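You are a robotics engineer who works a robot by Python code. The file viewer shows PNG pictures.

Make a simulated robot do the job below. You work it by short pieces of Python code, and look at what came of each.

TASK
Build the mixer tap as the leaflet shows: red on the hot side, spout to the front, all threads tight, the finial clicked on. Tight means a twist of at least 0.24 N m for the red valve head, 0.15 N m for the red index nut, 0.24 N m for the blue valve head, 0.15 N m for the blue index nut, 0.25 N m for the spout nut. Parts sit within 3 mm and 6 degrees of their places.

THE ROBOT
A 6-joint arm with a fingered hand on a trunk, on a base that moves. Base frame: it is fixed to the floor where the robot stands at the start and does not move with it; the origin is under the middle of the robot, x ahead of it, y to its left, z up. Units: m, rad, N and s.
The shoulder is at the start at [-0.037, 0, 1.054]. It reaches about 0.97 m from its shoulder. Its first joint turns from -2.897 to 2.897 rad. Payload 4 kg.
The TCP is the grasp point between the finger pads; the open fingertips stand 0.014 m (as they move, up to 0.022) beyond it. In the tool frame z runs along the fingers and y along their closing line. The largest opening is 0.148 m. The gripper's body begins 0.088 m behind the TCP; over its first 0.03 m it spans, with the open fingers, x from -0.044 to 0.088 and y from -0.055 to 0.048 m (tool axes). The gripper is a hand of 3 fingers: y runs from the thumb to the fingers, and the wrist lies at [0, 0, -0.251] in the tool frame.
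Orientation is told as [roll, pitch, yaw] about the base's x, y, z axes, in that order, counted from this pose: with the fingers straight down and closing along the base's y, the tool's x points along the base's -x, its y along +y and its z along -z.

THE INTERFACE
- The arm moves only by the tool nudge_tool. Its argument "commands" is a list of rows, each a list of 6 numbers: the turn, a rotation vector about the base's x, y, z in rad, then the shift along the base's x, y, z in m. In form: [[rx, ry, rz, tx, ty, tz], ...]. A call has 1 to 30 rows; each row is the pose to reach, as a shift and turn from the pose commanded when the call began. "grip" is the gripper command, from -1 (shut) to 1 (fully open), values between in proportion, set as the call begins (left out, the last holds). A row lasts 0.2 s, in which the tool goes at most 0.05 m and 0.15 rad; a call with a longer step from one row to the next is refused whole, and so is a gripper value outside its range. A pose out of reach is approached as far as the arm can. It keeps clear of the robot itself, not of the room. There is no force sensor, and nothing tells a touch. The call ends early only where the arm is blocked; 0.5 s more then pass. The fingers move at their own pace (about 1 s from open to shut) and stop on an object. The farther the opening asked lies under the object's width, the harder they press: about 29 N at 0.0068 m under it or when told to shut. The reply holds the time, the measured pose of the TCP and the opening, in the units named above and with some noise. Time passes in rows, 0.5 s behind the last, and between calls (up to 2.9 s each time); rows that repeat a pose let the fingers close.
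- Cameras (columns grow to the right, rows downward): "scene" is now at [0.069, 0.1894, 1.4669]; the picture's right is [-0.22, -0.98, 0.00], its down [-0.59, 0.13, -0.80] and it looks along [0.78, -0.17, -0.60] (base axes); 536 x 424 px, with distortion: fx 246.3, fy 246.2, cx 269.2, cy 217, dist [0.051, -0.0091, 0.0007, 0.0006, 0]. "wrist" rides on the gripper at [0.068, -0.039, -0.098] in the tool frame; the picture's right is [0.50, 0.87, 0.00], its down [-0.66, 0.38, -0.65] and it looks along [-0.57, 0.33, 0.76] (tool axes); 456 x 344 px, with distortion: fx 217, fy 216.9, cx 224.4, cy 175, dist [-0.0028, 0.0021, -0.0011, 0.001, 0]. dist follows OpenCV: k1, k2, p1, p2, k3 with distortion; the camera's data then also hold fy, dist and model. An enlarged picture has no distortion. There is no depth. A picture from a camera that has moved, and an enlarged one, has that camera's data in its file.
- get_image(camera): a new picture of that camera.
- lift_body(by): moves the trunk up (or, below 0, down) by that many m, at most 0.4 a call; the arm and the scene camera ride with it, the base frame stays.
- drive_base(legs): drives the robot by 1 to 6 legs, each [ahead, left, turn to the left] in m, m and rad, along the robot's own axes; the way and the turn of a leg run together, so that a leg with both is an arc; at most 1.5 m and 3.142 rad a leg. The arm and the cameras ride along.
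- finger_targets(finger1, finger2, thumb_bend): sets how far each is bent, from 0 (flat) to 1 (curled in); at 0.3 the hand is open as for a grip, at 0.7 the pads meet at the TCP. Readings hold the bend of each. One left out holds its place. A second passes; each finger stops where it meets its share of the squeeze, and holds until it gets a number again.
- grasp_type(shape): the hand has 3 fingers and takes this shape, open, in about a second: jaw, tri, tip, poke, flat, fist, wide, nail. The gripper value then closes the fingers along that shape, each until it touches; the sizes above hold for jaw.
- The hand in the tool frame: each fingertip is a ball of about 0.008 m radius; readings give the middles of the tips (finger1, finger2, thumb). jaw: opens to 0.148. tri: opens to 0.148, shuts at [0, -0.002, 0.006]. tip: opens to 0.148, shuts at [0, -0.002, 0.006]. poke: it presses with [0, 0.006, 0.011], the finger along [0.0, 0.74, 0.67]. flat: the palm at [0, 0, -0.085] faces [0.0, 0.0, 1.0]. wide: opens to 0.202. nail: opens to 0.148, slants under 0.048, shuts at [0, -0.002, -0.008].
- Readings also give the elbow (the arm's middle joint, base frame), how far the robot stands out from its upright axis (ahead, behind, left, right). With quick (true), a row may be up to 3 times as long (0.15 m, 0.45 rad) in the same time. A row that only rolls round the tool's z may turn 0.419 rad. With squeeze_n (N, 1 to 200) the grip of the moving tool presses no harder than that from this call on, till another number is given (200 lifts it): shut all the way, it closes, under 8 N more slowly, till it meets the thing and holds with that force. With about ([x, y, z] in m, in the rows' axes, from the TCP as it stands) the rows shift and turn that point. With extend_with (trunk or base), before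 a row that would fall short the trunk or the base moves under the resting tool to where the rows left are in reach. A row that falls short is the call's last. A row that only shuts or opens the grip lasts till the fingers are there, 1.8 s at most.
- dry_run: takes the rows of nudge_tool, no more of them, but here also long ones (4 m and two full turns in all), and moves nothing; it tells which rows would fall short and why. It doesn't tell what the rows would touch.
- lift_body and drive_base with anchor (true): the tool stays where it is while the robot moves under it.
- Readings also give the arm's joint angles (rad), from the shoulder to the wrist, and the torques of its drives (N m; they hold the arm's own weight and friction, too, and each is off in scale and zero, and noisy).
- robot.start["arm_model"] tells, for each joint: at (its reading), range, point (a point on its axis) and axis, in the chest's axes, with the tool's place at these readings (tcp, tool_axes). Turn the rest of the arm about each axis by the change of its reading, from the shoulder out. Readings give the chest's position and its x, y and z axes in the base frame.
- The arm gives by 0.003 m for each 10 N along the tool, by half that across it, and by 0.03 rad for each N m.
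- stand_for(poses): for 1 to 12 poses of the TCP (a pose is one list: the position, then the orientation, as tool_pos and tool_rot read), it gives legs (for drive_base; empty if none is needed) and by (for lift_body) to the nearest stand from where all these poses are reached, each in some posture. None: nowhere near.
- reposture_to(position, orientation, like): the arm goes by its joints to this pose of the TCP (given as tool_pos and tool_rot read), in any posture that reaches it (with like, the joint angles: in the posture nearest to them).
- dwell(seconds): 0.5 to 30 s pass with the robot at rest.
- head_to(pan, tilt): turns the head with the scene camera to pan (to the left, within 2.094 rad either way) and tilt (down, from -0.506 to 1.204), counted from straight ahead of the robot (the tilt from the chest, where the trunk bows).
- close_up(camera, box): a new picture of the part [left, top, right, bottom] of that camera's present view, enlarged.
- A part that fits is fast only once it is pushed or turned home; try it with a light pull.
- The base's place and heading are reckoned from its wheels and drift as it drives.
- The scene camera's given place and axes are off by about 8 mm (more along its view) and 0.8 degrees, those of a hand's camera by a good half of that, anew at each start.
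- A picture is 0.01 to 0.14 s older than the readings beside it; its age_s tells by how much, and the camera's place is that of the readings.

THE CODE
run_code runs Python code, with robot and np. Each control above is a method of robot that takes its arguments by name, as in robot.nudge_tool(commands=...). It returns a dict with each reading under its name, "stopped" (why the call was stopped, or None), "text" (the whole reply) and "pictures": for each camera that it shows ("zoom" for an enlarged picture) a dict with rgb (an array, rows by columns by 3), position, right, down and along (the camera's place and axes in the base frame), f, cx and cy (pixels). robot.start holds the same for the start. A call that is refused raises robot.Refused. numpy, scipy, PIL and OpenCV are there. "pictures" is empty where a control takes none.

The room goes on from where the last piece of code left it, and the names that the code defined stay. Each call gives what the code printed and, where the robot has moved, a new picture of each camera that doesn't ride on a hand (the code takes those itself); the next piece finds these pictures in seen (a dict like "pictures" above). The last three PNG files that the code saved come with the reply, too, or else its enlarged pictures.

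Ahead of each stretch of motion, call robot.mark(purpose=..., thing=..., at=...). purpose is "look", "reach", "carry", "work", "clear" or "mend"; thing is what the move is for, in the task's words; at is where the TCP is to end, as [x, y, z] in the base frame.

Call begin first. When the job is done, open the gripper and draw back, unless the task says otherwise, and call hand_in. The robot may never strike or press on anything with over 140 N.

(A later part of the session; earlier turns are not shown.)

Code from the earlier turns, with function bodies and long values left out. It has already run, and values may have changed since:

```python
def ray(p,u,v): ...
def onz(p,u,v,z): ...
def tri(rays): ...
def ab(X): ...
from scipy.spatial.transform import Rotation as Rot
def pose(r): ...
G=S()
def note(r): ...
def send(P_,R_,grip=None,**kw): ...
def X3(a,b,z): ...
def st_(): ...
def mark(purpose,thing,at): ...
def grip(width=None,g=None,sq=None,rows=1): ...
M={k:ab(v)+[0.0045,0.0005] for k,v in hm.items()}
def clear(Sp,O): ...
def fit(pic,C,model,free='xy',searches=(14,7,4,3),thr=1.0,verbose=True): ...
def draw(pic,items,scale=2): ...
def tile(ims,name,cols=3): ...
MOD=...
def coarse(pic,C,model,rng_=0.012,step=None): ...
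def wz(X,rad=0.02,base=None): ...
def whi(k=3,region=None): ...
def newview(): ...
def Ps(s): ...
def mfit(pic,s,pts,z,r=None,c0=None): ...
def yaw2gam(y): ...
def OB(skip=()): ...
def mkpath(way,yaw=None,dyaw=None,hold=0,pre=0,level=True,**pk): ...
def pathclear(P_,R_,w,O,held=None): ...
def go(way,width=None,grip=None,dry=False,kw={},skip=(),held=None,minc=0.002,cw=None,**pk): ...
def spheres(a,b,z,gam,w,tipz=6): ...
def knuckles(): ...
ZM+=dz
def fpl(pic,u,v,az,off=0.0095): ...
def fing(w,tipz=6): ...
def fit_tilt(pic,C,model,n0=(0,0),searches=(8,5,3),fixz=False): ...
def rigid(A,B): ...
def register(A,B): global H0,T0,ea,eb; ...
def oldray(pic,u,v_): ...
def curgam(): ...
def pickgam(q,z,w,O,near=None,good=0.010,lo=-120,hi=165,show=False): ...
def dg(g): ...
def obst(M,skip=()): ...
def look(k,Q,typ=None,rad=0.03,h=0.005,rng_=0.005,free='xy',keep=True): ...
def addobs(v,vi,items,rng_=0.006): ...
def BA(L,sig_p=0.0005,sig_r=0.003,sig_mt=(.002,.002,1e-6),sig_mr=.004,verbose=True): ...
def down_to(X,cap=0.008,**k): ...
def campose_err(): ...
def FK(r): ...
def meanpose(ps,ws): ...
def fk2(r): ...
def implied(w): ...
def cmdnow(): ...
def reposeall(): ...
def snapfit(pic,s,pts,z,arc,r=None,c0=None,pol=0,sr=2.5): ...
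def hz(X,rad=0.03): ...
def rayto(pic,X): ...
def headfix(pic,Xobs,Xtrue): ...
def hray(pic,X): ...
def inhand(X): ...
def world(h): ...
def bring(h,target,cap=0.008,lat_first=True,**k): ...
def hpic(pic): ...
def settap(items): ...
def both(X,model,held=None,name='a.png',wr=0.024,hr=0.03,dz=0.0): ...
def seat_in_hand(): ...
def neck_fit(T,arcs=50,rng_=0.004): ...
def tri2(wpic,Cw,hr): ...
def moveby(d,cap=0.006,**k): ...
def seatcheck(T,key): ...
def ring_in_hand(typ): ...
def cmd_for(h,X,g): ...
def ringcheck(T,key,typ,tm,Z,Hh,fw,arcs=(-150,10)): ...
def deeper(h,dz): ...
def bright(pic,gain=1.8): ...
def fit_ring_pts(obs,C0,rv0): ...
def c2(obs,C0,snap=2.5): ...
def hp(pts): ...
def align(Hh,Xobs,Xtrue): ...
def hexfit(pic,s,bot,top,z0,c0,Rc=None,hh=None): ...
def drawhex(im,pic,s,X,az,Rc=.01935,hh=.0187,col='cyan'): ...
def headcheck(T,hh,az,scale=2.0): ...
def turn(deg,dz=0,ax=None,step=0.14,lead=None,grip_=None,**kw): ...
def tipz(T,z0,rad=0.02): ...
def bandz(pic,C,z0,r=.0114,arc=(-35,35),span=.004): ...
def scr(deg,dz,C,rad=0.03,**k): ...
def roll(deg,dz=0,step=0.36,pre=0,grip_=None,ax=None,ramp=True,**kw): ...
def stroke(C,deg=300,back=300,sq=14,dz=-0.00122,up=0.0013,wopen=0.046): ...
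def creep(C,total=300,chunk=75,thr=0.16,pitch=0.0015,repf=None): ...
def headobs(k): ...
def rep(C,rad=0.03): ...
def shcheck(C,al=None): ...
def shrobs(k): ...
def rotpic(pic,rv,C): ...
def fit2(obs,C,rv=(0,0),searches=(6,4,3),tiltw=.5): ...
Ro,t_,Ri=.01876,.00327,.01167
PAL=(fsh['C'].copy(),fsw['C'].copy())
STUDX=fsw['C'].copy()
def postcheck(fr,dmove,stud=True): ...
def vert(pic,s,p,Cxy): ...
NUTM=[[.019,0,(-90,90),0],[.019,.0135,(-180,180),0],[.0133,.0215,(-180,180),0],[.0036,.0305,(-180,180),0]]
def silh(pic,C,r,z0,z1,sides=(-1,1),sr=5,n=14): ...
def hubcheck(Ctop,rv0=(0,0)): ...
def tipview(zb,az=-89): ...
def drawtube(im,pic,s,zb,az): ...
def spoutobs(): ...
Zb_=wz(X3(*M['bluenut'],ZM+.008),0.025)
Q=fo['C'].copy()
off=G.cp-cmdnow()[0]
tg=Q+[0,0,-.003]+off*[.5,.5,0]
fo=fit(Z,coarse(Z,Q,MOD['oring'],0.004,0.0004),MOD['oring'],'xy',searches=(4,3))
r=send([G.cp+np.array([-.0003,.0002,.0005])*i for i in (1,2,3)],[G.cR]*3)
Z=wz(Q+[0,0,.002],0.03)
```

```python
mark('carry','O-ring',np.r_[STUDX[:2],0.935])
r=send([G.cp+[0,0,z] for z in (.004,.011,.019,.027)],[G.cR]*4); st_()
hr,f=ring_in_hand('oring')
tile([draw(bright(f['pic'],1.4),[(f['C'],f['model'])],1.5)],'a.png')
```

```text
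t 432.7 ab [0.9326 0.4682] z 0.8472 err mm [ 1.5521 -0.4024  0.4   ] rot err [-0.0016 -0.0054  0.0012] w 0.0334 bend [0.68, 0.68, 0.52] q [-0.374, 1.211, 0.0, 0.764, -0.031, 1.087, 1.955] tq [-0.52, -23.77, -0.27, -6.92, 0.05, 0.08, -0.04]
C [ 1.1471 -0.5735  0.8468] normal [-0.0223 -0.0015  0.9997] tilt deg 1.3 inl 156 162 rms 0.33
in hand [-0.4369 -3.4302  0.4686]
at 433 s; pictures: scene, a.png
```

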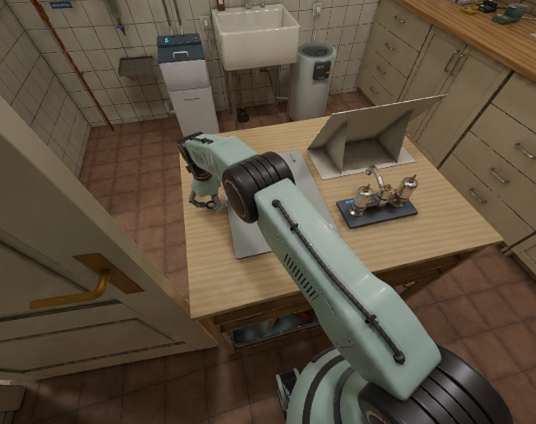

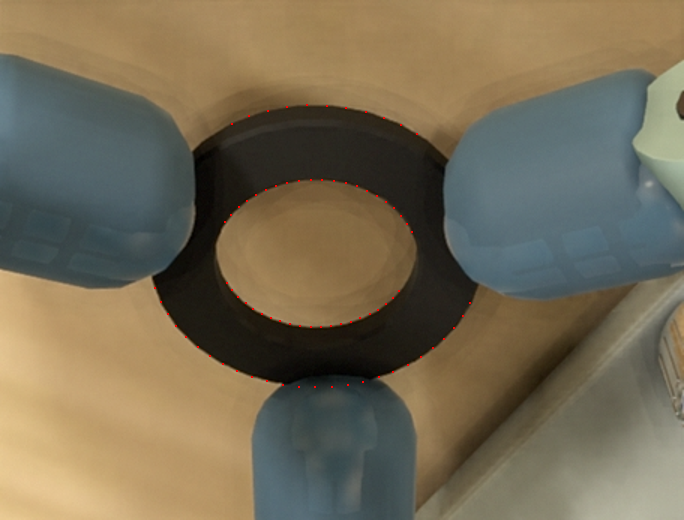

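```python
M.pop('oringA')
tg=cmd_for(hr,np.r_[STUDX[:2],0.9415],-90)+[-.0008,0,0]
r=go([(G.cp+[0,0,.03],0.014),(np.r_[G.cp[:2]*0.72+tg[:2]*0.28,1.0],0.035),(np.r_[tg[:2],1.0],0.04),(tg,0.012)],dyaw=dg(-90),held=(.0188,.001),cw=0.036,blend=0.018,vend=0.003,minc=0.001)
st_()
hr,f=ring_in_hand('oring')
mh=[[Ro,t_,(150,215),1],[Ro,t_,(85,125),1],[Ro,0,(-70,10),1],[Ri,0,(115,245),-1]]
fr=postcheck(f,np.zeros(3))
```

```text
rows 24 clear 3.0 mm ('tappost', 23) 
t 437.8 ab [0.3486 0.6098] z 0.9419 err mm [ 1.6171 -0.4304 -0.0686] rot err [ 0.001   0.001  -0.0012] w 0.0301 bend [0.68, 0.68, 0.53] q [0.583, 0.778, 0.0, 1.386, 0.061, 0.904, 1.475] tq [1.73, -20.94, -0.15, -6.01, 0.16, -0.05, 0.03]
C [0.9838 0.0034 0.9421] normal [-0.0133 -0.0668  0.9977] tilt deg 3.9 inl 74 102 rms 0.62
in hand [ 1.6165 -5.5928  0.2045]
C [0.9863 0.0061 0.9502] r [4.3] n [59] rms 0.52
C [0.9825 0.0034 0.9421] normal [-0.0166 -0.0808  0.9966] tilt 4.7 inl 86 130 rms 0.68
ring-stud [-2.5309 -2.6955 -8.0805]
at 438 s; pictures: scene, a.png
```

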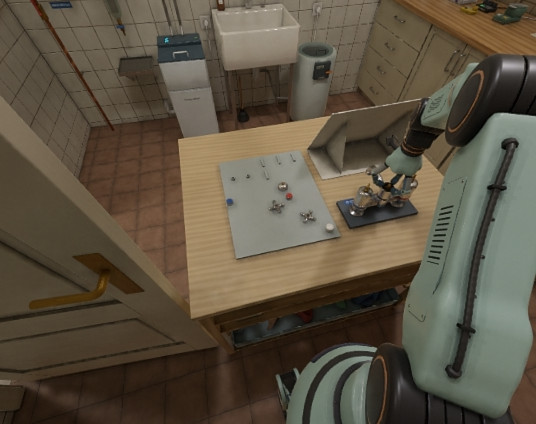

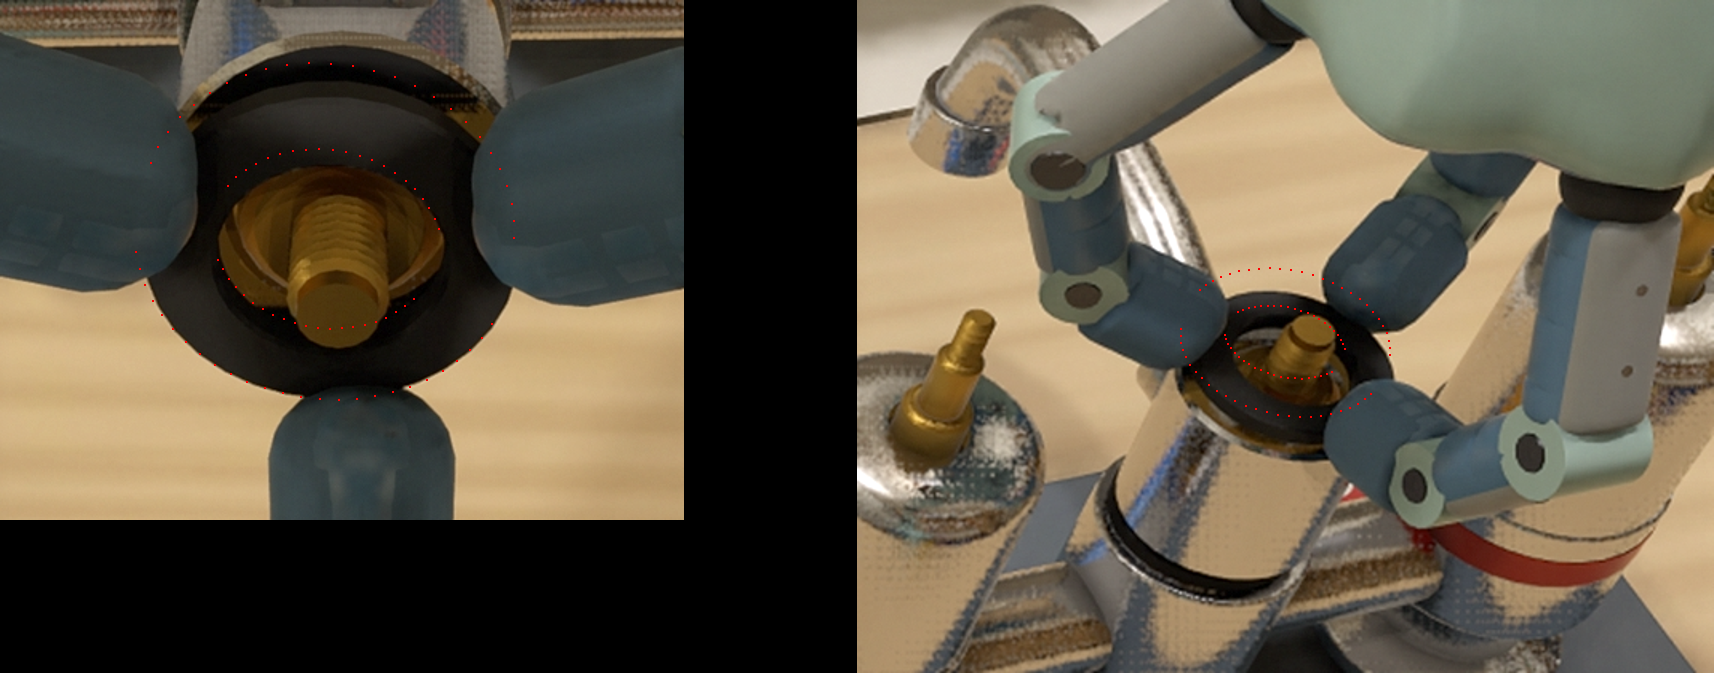

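```python
C0=np.r_[STUDX[:2],0.941]
Z=wz(C0+[0,0,.001],0.023); Ha=align(hpic(hz(C0,0.02)),*PAL)
fs=fit(Z,coarse(Z,STUDX,[[.0043,0,(80,280),0]],0.0025,0.0002),[[.0043,0,(80,280),0]],'xy',searches=(4,3))
Z2=dict(Z); Z2['position']=Z['position']+(STUDX-fs['C'])
mw2=[[Ro,t_,(105,165),1],[Ro,t_,(195,255),1],[Ri,t_,(-75,-25),-1],[Ri,t_,(25,75),-1],[Ri,0,(110,150),-1],[Ri,0,(210,250),-1]]
mh2=[[Ro,t_,(150,215),1],[Ro,t_,(85,125),1],[Ri,t_,(-65,65),-1]]
Ci=world(np.array([-.0004,-.0034,.001]))+(STUDX-fs['C'])
f=fit2([(Z2,mw2),(Ha,mh2)],Ci,(0,0),searches=(16,10,6,4,3)); print((f['C']-STUDX)*1e3)
tile([draw(bright(f['pics'][0],2.2),[(f['C'],MOD['oring'])],1.8),draw(bright(f['pics'][1],2.2),[(f['C'],MOD['oring'])],1.7)],'a.png')
```

```text
C [0.9863 0.0061 0.9502] r [4.3] n [58] rms 0.58
C [0.9854 0.0054 0.9389] normal [-0.0219 -0.0051  0.9997] tilt 1.3 inl 111 146 rms 0.53
[  0.2955  -0.7173 -11.2705]
at 438 s; pictures: a.png
```

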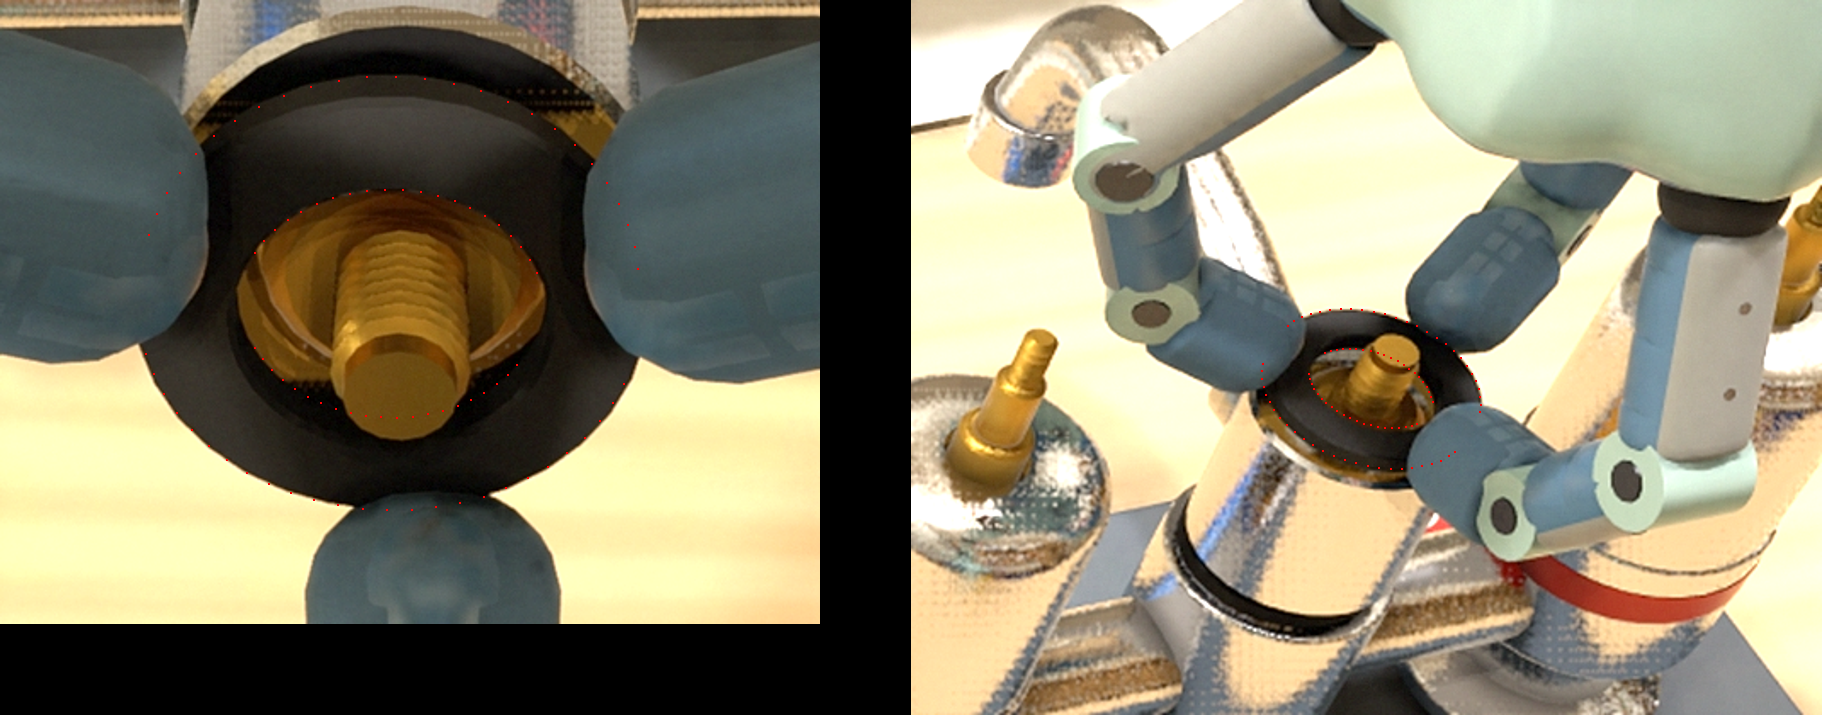

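```python
def ringcheck2(Ci,rv=(0,0)):
    C0=np.r_[STUDX[:2],Ci[2]]
    Z=wz(C0+[0,0,.002],0.023); Ha=align(hpic(hz(C0,0.02)),*PAL)
    fs=fit(Z,coarse(Z,STUDX,[[.0043,0,(80,280),0]],0.0025,0.0002),[[.0043,0,(80,280),0]],'xy',searches=(4,3))
    Z2=dict(Z); Z2['position']=Z['position']+(STUDX-fs['C'])
    f=fit2([(Z2,mw2),(Ha,mh2)],Ci,rv,searches=(16,10,6,4,3)); print((f['C']-STUDX)*1e3)
    tile([draw(bright(f['pics'][0],2.0),[(f['C'],MOD['oring'])],1.8),draw(bright(f['pics'][1],2.0),[(f['C'],MOD['oring'])],1.7)],'a.png'); return f
d=np.array([-0.0005,0.0005,-0.0045])
r=send([G.cp+d*[1,1,t] for t in (.12,.32,.55,.78,1)],[G.cR]*5); st_()
f=ringcheck2(f['C']+d)
```

```text
t 439.0 ab [0.348  0.6095] z 0.9391 err mm [ 1.5171 -0.5304  1.6314] rot err [ 0.002  -0.001   0.0008] w 0.0301 bend [0.68, 0.68, 0.53] q [0.583, 0.785, 0.0, 1.384, 0.061, 0.899, 1.475] tq [1.31, -20.31, 0.17, -5.72, 0.07, -0.1, 0.02]
C [0.9863 0.0063 0.9502] r [4.3] n [57] rms 0.61
C [0.9848 0.0056 0.9354] normal [-0.0177 -0.0117  0.9998] tilt 1.2 inl 129 169 rms 0.58
[ -0.2987  -0.4822 -14.7946]
at 439 s; pictures: scene, a.png
```

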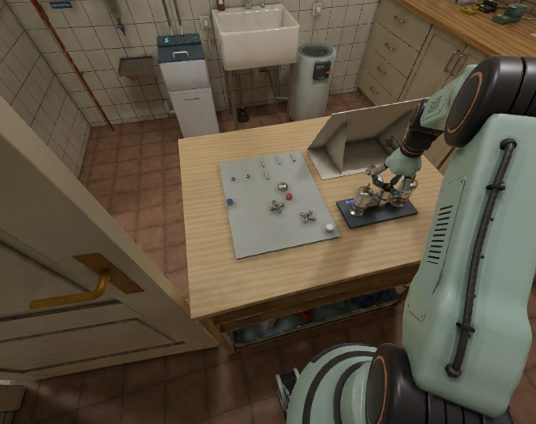

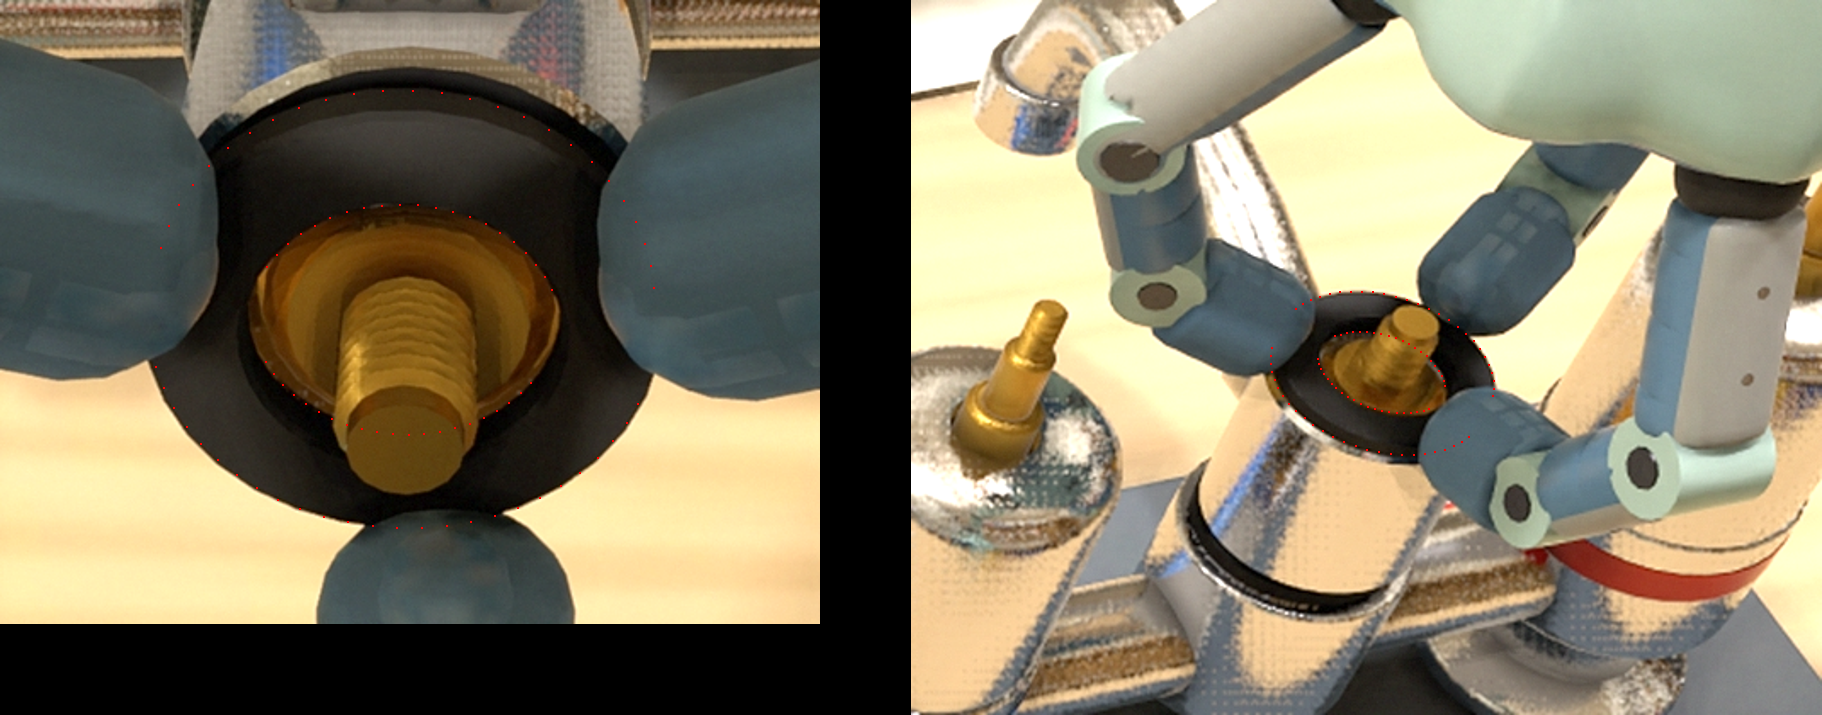

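```python
d=np.array([0.0002,0.0004,-0.0018])
r=send([G.cp+d*[1,1,t] for t in (.4,1)],[G.cR]*2); st_()
f=ringcheck2(f['C']+d)
```

```text
t 439.8 ab [0.3482 0.6102] z 0.9365 err mm [ 2.0171 -0.7304  0.8314] rot err [ 0.002  -0.001   0.0008] w 0.0302 bend [0.68, 0.68, 0.52] q [0.583, 0.785, 0.0, 1.388, 0.061, 0.895, 1.473] tq [0.68, -18.57, -0.07, -5.54, 0.06, 0.1, 0.02]
C [0.9861 0.0058 0.9502] r [4.3] n [55] rms 0.61
C [0.9856 0.0058 0.9343] normal [-0.0289 -0.0206  0.9994] tilt 2.0 inl 130 168 rms 0.51
[  0.4921  -0.3393 -15.8983]
at 440 s; pictures: scene, a.png
```

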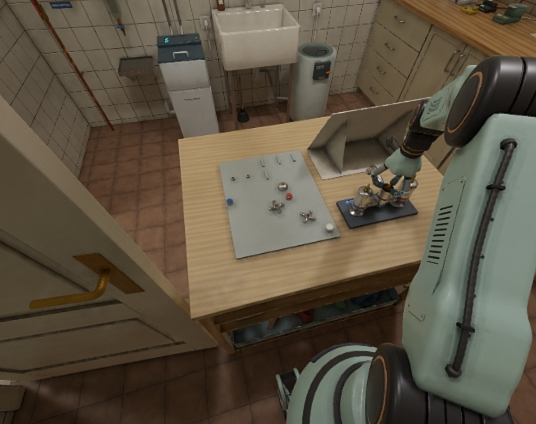

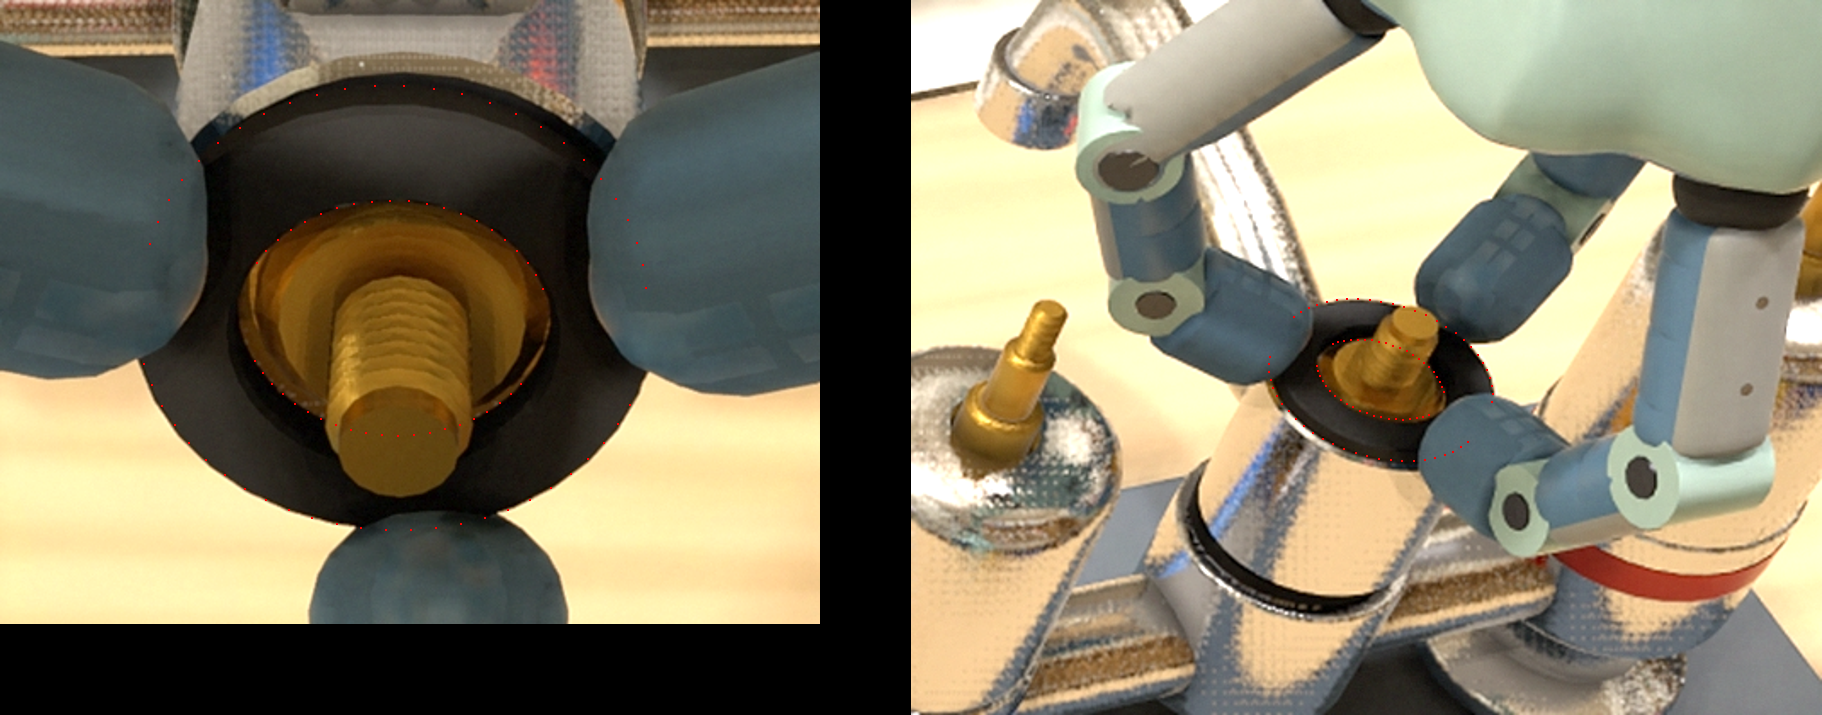

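```python
mark('clear','O-ring',G.cp+[0,0,.07])
r=grip(width=0.046,sq=29); st_()
f=ringcheck2(f['C'])
G.shape='jaw'
pickgam(M['spoutnut'],ZM+.0145,0.048,OB(('spoutnut',)),near=0,show=True)
O_=[o for o in OB() if o[0] in('tapred','tapblue','spout')]
for z in (.951,.9555):
  print(z,[(g,round(clear(spheres(*ab(STUDX),z,g,.047,6),O_)[0]*1e3)) for g in range(0,120,10)])
G.shape='nail'
```

```text
t 440.8 ab [0.3482 0.6112] z 0.9359 err mm [ 2.9171 -0.2304  0.2314] rot err [ 0.002  -0.001   0.0008] w 0.0481 bend [0.61, 0.61, 0.49] q [0.583, 0.787, 0.0, 1.389, 0.063, 0.894, 1.473] tq [1.35, -20.92, 0.37, -6.25, 0.09, 0.0, -0.03]
C [0.987  0.0062 0.9502] r [4.3] n [55] rms 0.58
C [0.9851 0.0055 0.9348] normal [-0.0544 -0.0244  0.9982] tilt 3.4 inl 137 172 rms 0.57
[  0.026   -0.6224 -15.3636]
[(0, 10), (5, 6), (10, 3), (15, -1), (20, -4), (25, -7), (30, -8), (35, -9), (40, -9), (45, -8), (50, -7), (55, -4), (60, -1), (65, 3), (70, 7), (75, 10), (80, 14), (85, 18), (90, 21), (95, 22), (100, 19), (105, 17), (110, 15), (115, 14)]
gamma -5 clear 13.6
0.951 [(0, 5), (10, 7), (20, 7), (30, 7), (40, 7), (50, 7), (60, 6), (70, 3), (80, 1), (90, 1), (100, 1), (110, 3)]
0.9555 [(0, 9), (10, 10), (20, 10), (30, 10), (40, 10), (50, 10), (60, 10), (70, 7), (80, 5), (90, 5), (100, 5), (110, 7)]
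at 441 s; pictures: scene, a.png
```

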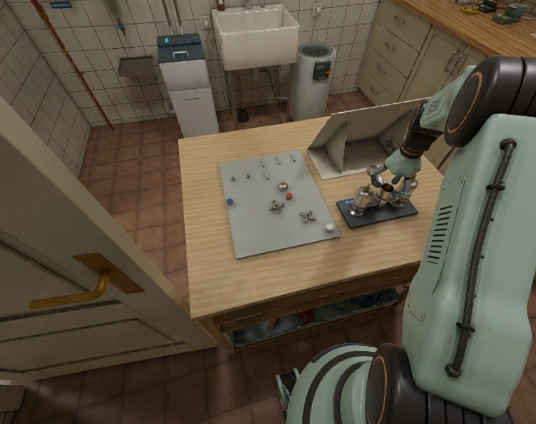

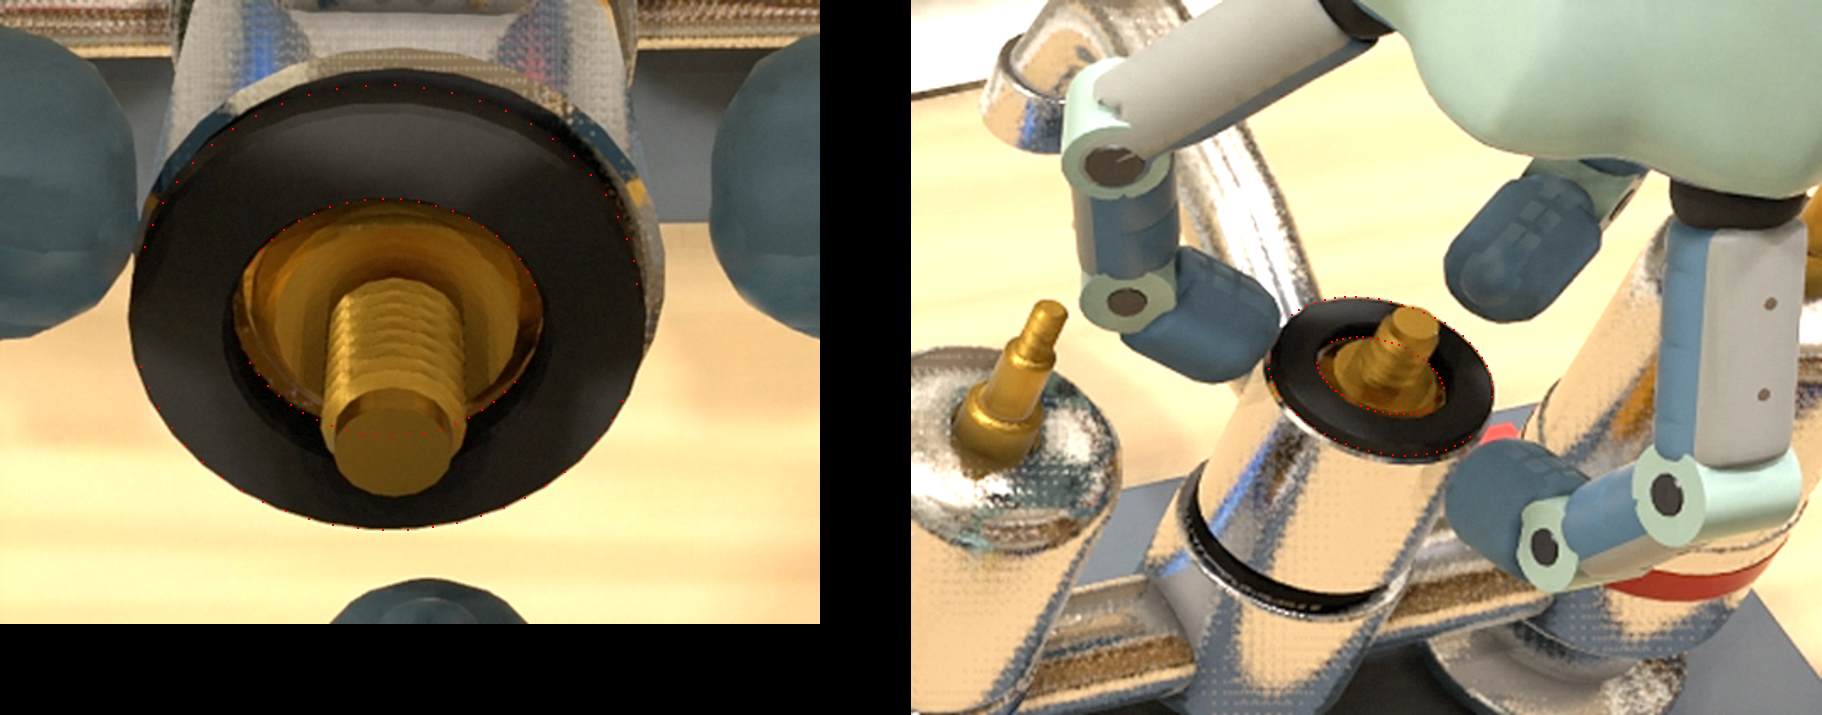

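```python
Q=X3(*M['spoutnut'],ZM)
mark('reach','spout nut',Q+[0,0,.0155])
r=go([(np.r_[G.cp[:2],1.0],0.022),(np.r_[G.cp[:2]*.4+Q[:2]*.6,0.995],0.045),(Q+[0,0,.115],0.045),(Q+[0,0,.075],0.02)],dyaw=dg(-8),yaw_seg=[1,2,3],blend=0.015,minc=-0.002,cw=0.046)
r=note(robot.grasp_type(shape='jaw')); G.shape='jaw'; st_()
Z=wz(Q+[0,0,.015],0.03)
tile([draw(bright(Z,1.2),[(Q,NUTM)],1.8)],'a.png')
```

```text
rows 16 clear 6.7 mm ('spout', 0) 
t 445.4 ab [0.6583 0.4364] z 0.904 err mm [ 1.7384  0.0821 -0.5713] rot err [ 0.0035 -0.0036 -0.0004] w 0.1388 bend [0.31, 0.31, 0.33] q [0.028, 1.044, 0.0, 0.927, 0.002, 1.086, 0.634] tq [0.4, -23.59, 0.23, -6.67, 0.08, 0.06, 0.02]
at 445 s; pictures: scene, a.png
```

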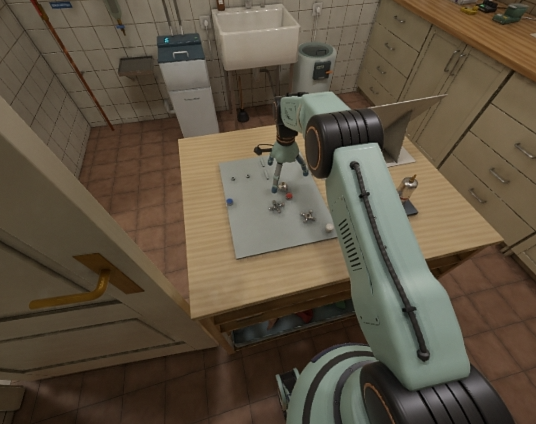

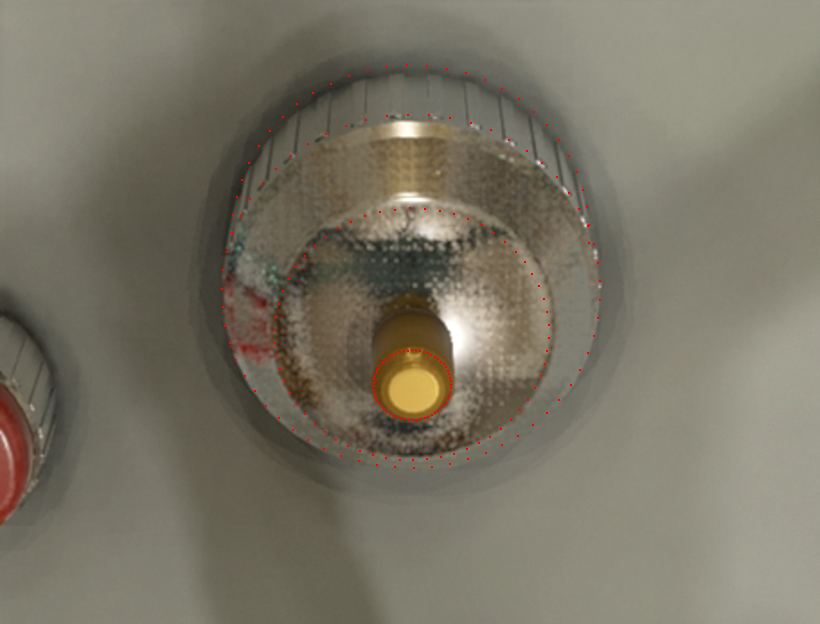

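```python
NUTM=[[.0187,0,(-90,90),0],[.0187,.0135,(-180,180),0],[.0133,.021,(-180,180),0],[.0036,.0308,(-180,180),0]]
off=G.cp-cmdnow()[0]; print(off*1e3)
tg=Q+[0,0,.0152]+off*[.6,.6,0]
r=go([(tg+[0,0,.028],0.008),(tg,0.008)],skip=('spoutnut',),vend=0.003,vstart=0.004,blend=0.005,width=0.05,minc=0.002); st_()
r=grip(g=-1,sq=25); st_()
Z=wz(Q+[0,0,.015],0.03)
fb=fit(Z,Q,[[.0187,0,(-45,45),0]],'xy',searches=(10,6,4,3)); fp=fit(Z,Q+[0,0,.0308],[[.0036,0,(80,280),0]],'xy',searches=(12,6,4,3)); print(inhand(fb['C'])*1e3,inhand(fp['C'])*1e3)
tile([draw(bright(Z,1.2),[(fb['C'],NUTM)],1.8)],'a.png')
```

```text
[-1.8734  0.0411  0.2981]
rows 8 clear 15.0 mm ('crossA', 7) 
t 447.6 ab [0.6581 0.4342] z 0.8442 err mm [ 0.8624 -0.8425 -0.5713] rot err [ 0.0035 -0.0036 -0.0004] w 0.0455 bend [0.61, 0.6, 0.57] q [0.028, 1.15, 0.0, 0.89, 0.002, 1.018, 0.634] tq [0.11, -24.55, 0.02, -6.58, 0.15, -0.05, -0.03]
t 449.0 ab [0.6582 0.4342] z 0.8437 err mm [ 0.9624 -0.9425 -1.0713] rot err [ 0.0035 -0.0036 -0.0004] w 0.0321 bend [0.62, 0.62, 0.61] q [0.028, 1.15, 0.0, 0.892, 0.002, 1.016, 0.634] tq [0.22, -24.16, 0.22, -7.38, 0.09, 0.14, 0.01]
C [ 0.9823 -0.3477  0.8296] r [18.7] n [30] rms 0.28
C [ 0.9814 -0.3455  0.8604] r [3.6] n [46] rms 0.63
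[ 0.8629  0.3773 14.4778] [ -1.3195   1.461  -16.3179]
at 449 s; pictures: scene, a.png
```

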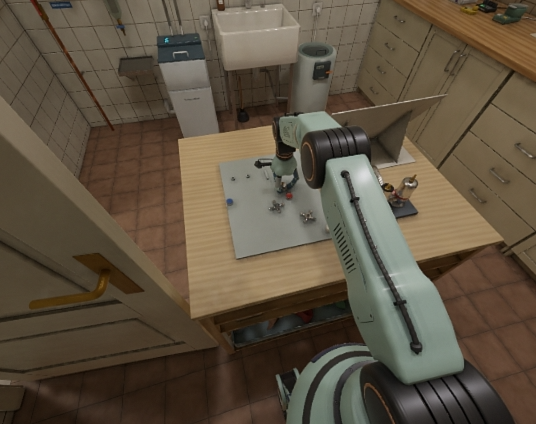

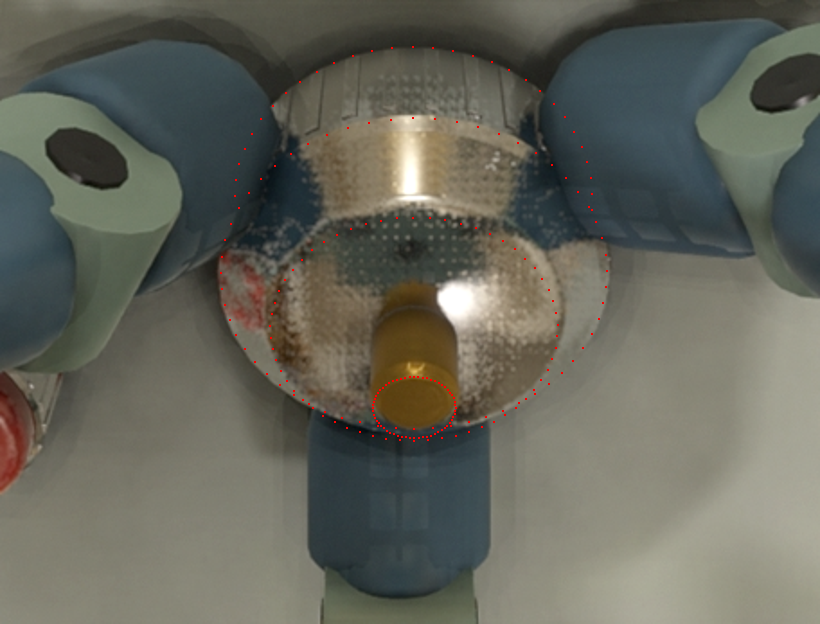

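```python
hn_=np.array([0.0005,0.0006,0.0145]); M.pop('spoutnut')
tg=cmd_for(hn_,np.r_[STUDX[:2],0.9545],160)+[-.001,0,0]
mark('carry','spout nut',tg+[0,0,-.012])
r=go([(G.cp+[0,0,.03],0.014),(np.r_[G.cp[:2]*0.7+tg[:2]*0.3,1.005],0.035),(np.r_[tg[:2],1.007],0.04),(tg,0.010)],dyaw=dg(160),yaw_seg=[1,2],held=(.019,.015),cw=0.038,blend=0.015,vend=0.003,minc=0.001)
st_()
def nutview(rad=0.034):
    X=world(hn_); Z=wz(X+[0,0,.003],rad); Ha=align(hpic(hz(X+[0,0,.003],0.025)),*PAL)
    ring=(np.r_[STUDX[:2],0.9343],[[Ro,t_,(-110,110),0],[.0196,-.0008,(-90,90),0]])
    tile([draw(bright(Z,1.4),[(X,NUTM),ring],1.8),draw(bright(Ha,1.3),[(X,NUTM),ring],1.7)],'a.png'); print('nut-stud',(X-STUDX)*1e3); return Z,Ha
Z,Ha=nutview()
```

```text
rows 27 clear 11.9 mm ('tappost', 26) 
t 454.8 ab [0.3506 0.608 ] z 0.9687 err mm [ 1.5806  0.6586 -0.3   ] rot err [ 0.002   0.0024 -0.0014] w 0.0322 bend [0.62, 0.63, 0.62] q [0.579, 0.738, 0.0, 1.375, 0.058, 0.951, -2.88] tq [1.39, -21.46, 0.15, -6.41, 0.03, -0.06, 0.01]
nut-stud [0.4911 0.0367 4.4034]
at 455 s; pictures: scene, a.png
```

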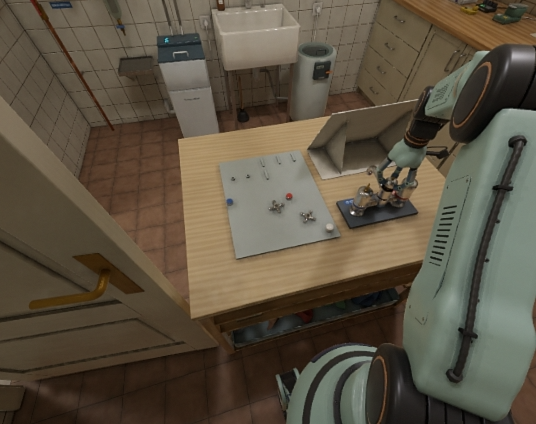

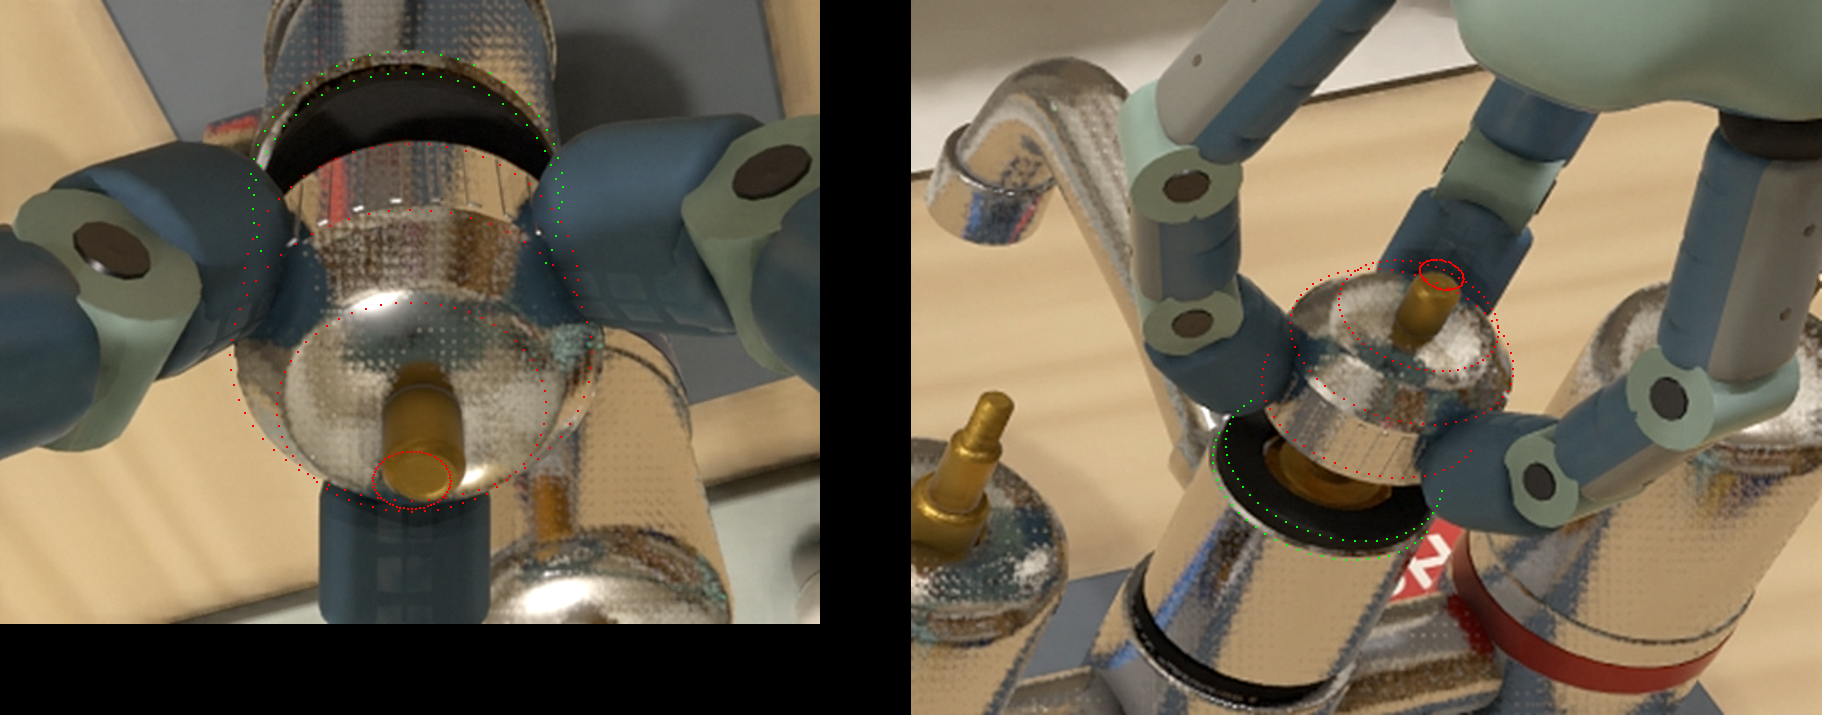

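```python
X=world(hn_)
Xp,e=tri([ray(Z,*Ps(1.8)(423,475)),ray(Ha,*Ps(1.7)(1438-911,285))]); print('pin top',(Xp-STUDX)*1e3,e)
mwn=[[.0187,0,(-42,42),0],[.0187,.0135,(75,125),0],[.0187,.0135,(235,285),0]]
mhn=[[.0187,0,(-60,15),0],[.0187,.0135,(75,115),0],[.0187,.0135,(225,265),0]]
f=fit2([(Z,mwn),(Ha,mhn)],X+[0,0,-.0005],(0,0),searches=(7,5,4,3),tiltw=.05); print('bottom',(f['C']-STUDX)*1e3,'pin pred',(f['C']+f['n']*.0305-STUDX)*1e3)
fw_=fit(Z,np.r_[STUDX[:2],0.9335],[[.0196,0,(-60,60),0]],'xy',searches=(6,4,3)); print('hub edge in wrist',(fw_['C']-STUDX)*1e3)
tile([draw(bright(f['pics'][0],1.4),[(f['C'],NUTM)],1.8),draw(bright(f['pics'][1],1.3),[(f['C'],NUTM)],1.7)],'a.png')
```

```text
pin top [ 1.6522 -0.1603 33.8771] [np.float64(8.554003323321148e-05), np.float64(8.554003323296226e-05)]
C [0.9855 0.0062 0.9537] normal [ 0.0516 -0.0153  0.9986] tilt 3.1 inl 88 111 rms 0.47
bottom [0.456  0.1467 3.536 ] pin pred [ 2.0294 -0.3206 33.9918]
C [0.9863 0.0054 0.9335] r [19.6] n [28] rms 0.77
hub edge in wrist [  1.2011  -0.6931 -16.7   ]
at 455 s; pictures: a.png
```

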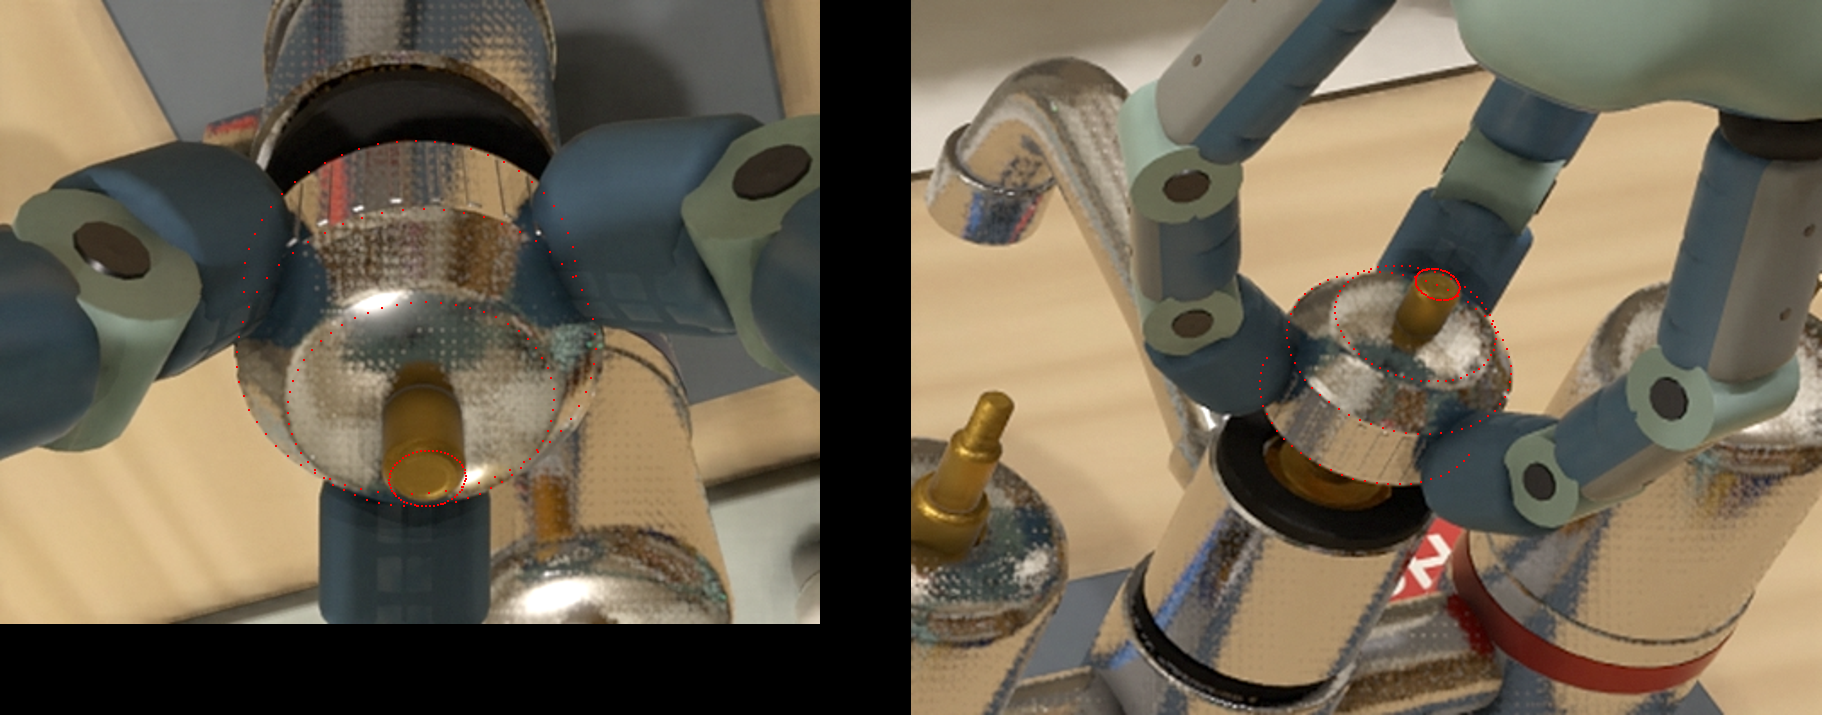

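```python
hn_=inhand(f['C']); nrv=f['rv'].copy(); print(hn_*1e3)
def pinz(C=None):
    r=G.last; X=world(hn_); p,R=pose(r); e=Rot.from_matrix(R@G.cR.T).as_rotvec()
    print('gam %.0f q7 %.3f bottom(hand) %.4f tcp z %.4f zerr %.1f tq2 %.1f tq7 %.2f yawerr %.4f w %.4f'%(curgam(),r['joint angles'][6],X[2],p[2],(p[2]-G.cp[2])*1e3,r['joint torques'][1],r['joint torques'][6],e[2],r['width']))
    return r
d=np.array([-0.0006,-0.0001,-0.0062])
r=send([G.cp+d*[1,1,t] for t in (.25,.65,1)],[G.cR]*3); pinz()
for k in range(3):
    if r['joint torques'][1]>-19.6: break
    r=send([G.cp+[0,0,-.0015],G.cp+[0,0,-.003]],[G.cR]*2); pinz()
Z,Ha=nutview()
```

```text
[ 0.5893  0.5307 15.3677]
gam 160 q7 -2.880 bottom(hand) 0.9472 tcp z 0.9622 zerr -0.6 tq2 -21.6 tq7 0.01 yawerr -0.0014 w 0.0321
gam 160 q7 -2.880 bottom(hand) 0.9456 tcp z 0.9603 zerr 0.5 tq2 -21.6 tq7 -0.03 yawerr -0.0014 w 0.0321
gam 160 q7 -2.880 bottom(hand) 0.9426 tcp z 0.9574 zerr 0.6 tq2 -20.7 tq7 0.01 yawerr -0.0014 w 0.0321
gam 160 q7 -2.880 bottom(hand) 0.9428 tcp z 0.9571 zerr 3.3 tq2 -17.6 tq7 0.01 yawerr -0.0014 w 0.0319
nut-stud [-0.4894 -0.4235 -7.36  ]
at 457 s; pictures: scene, a.png
```

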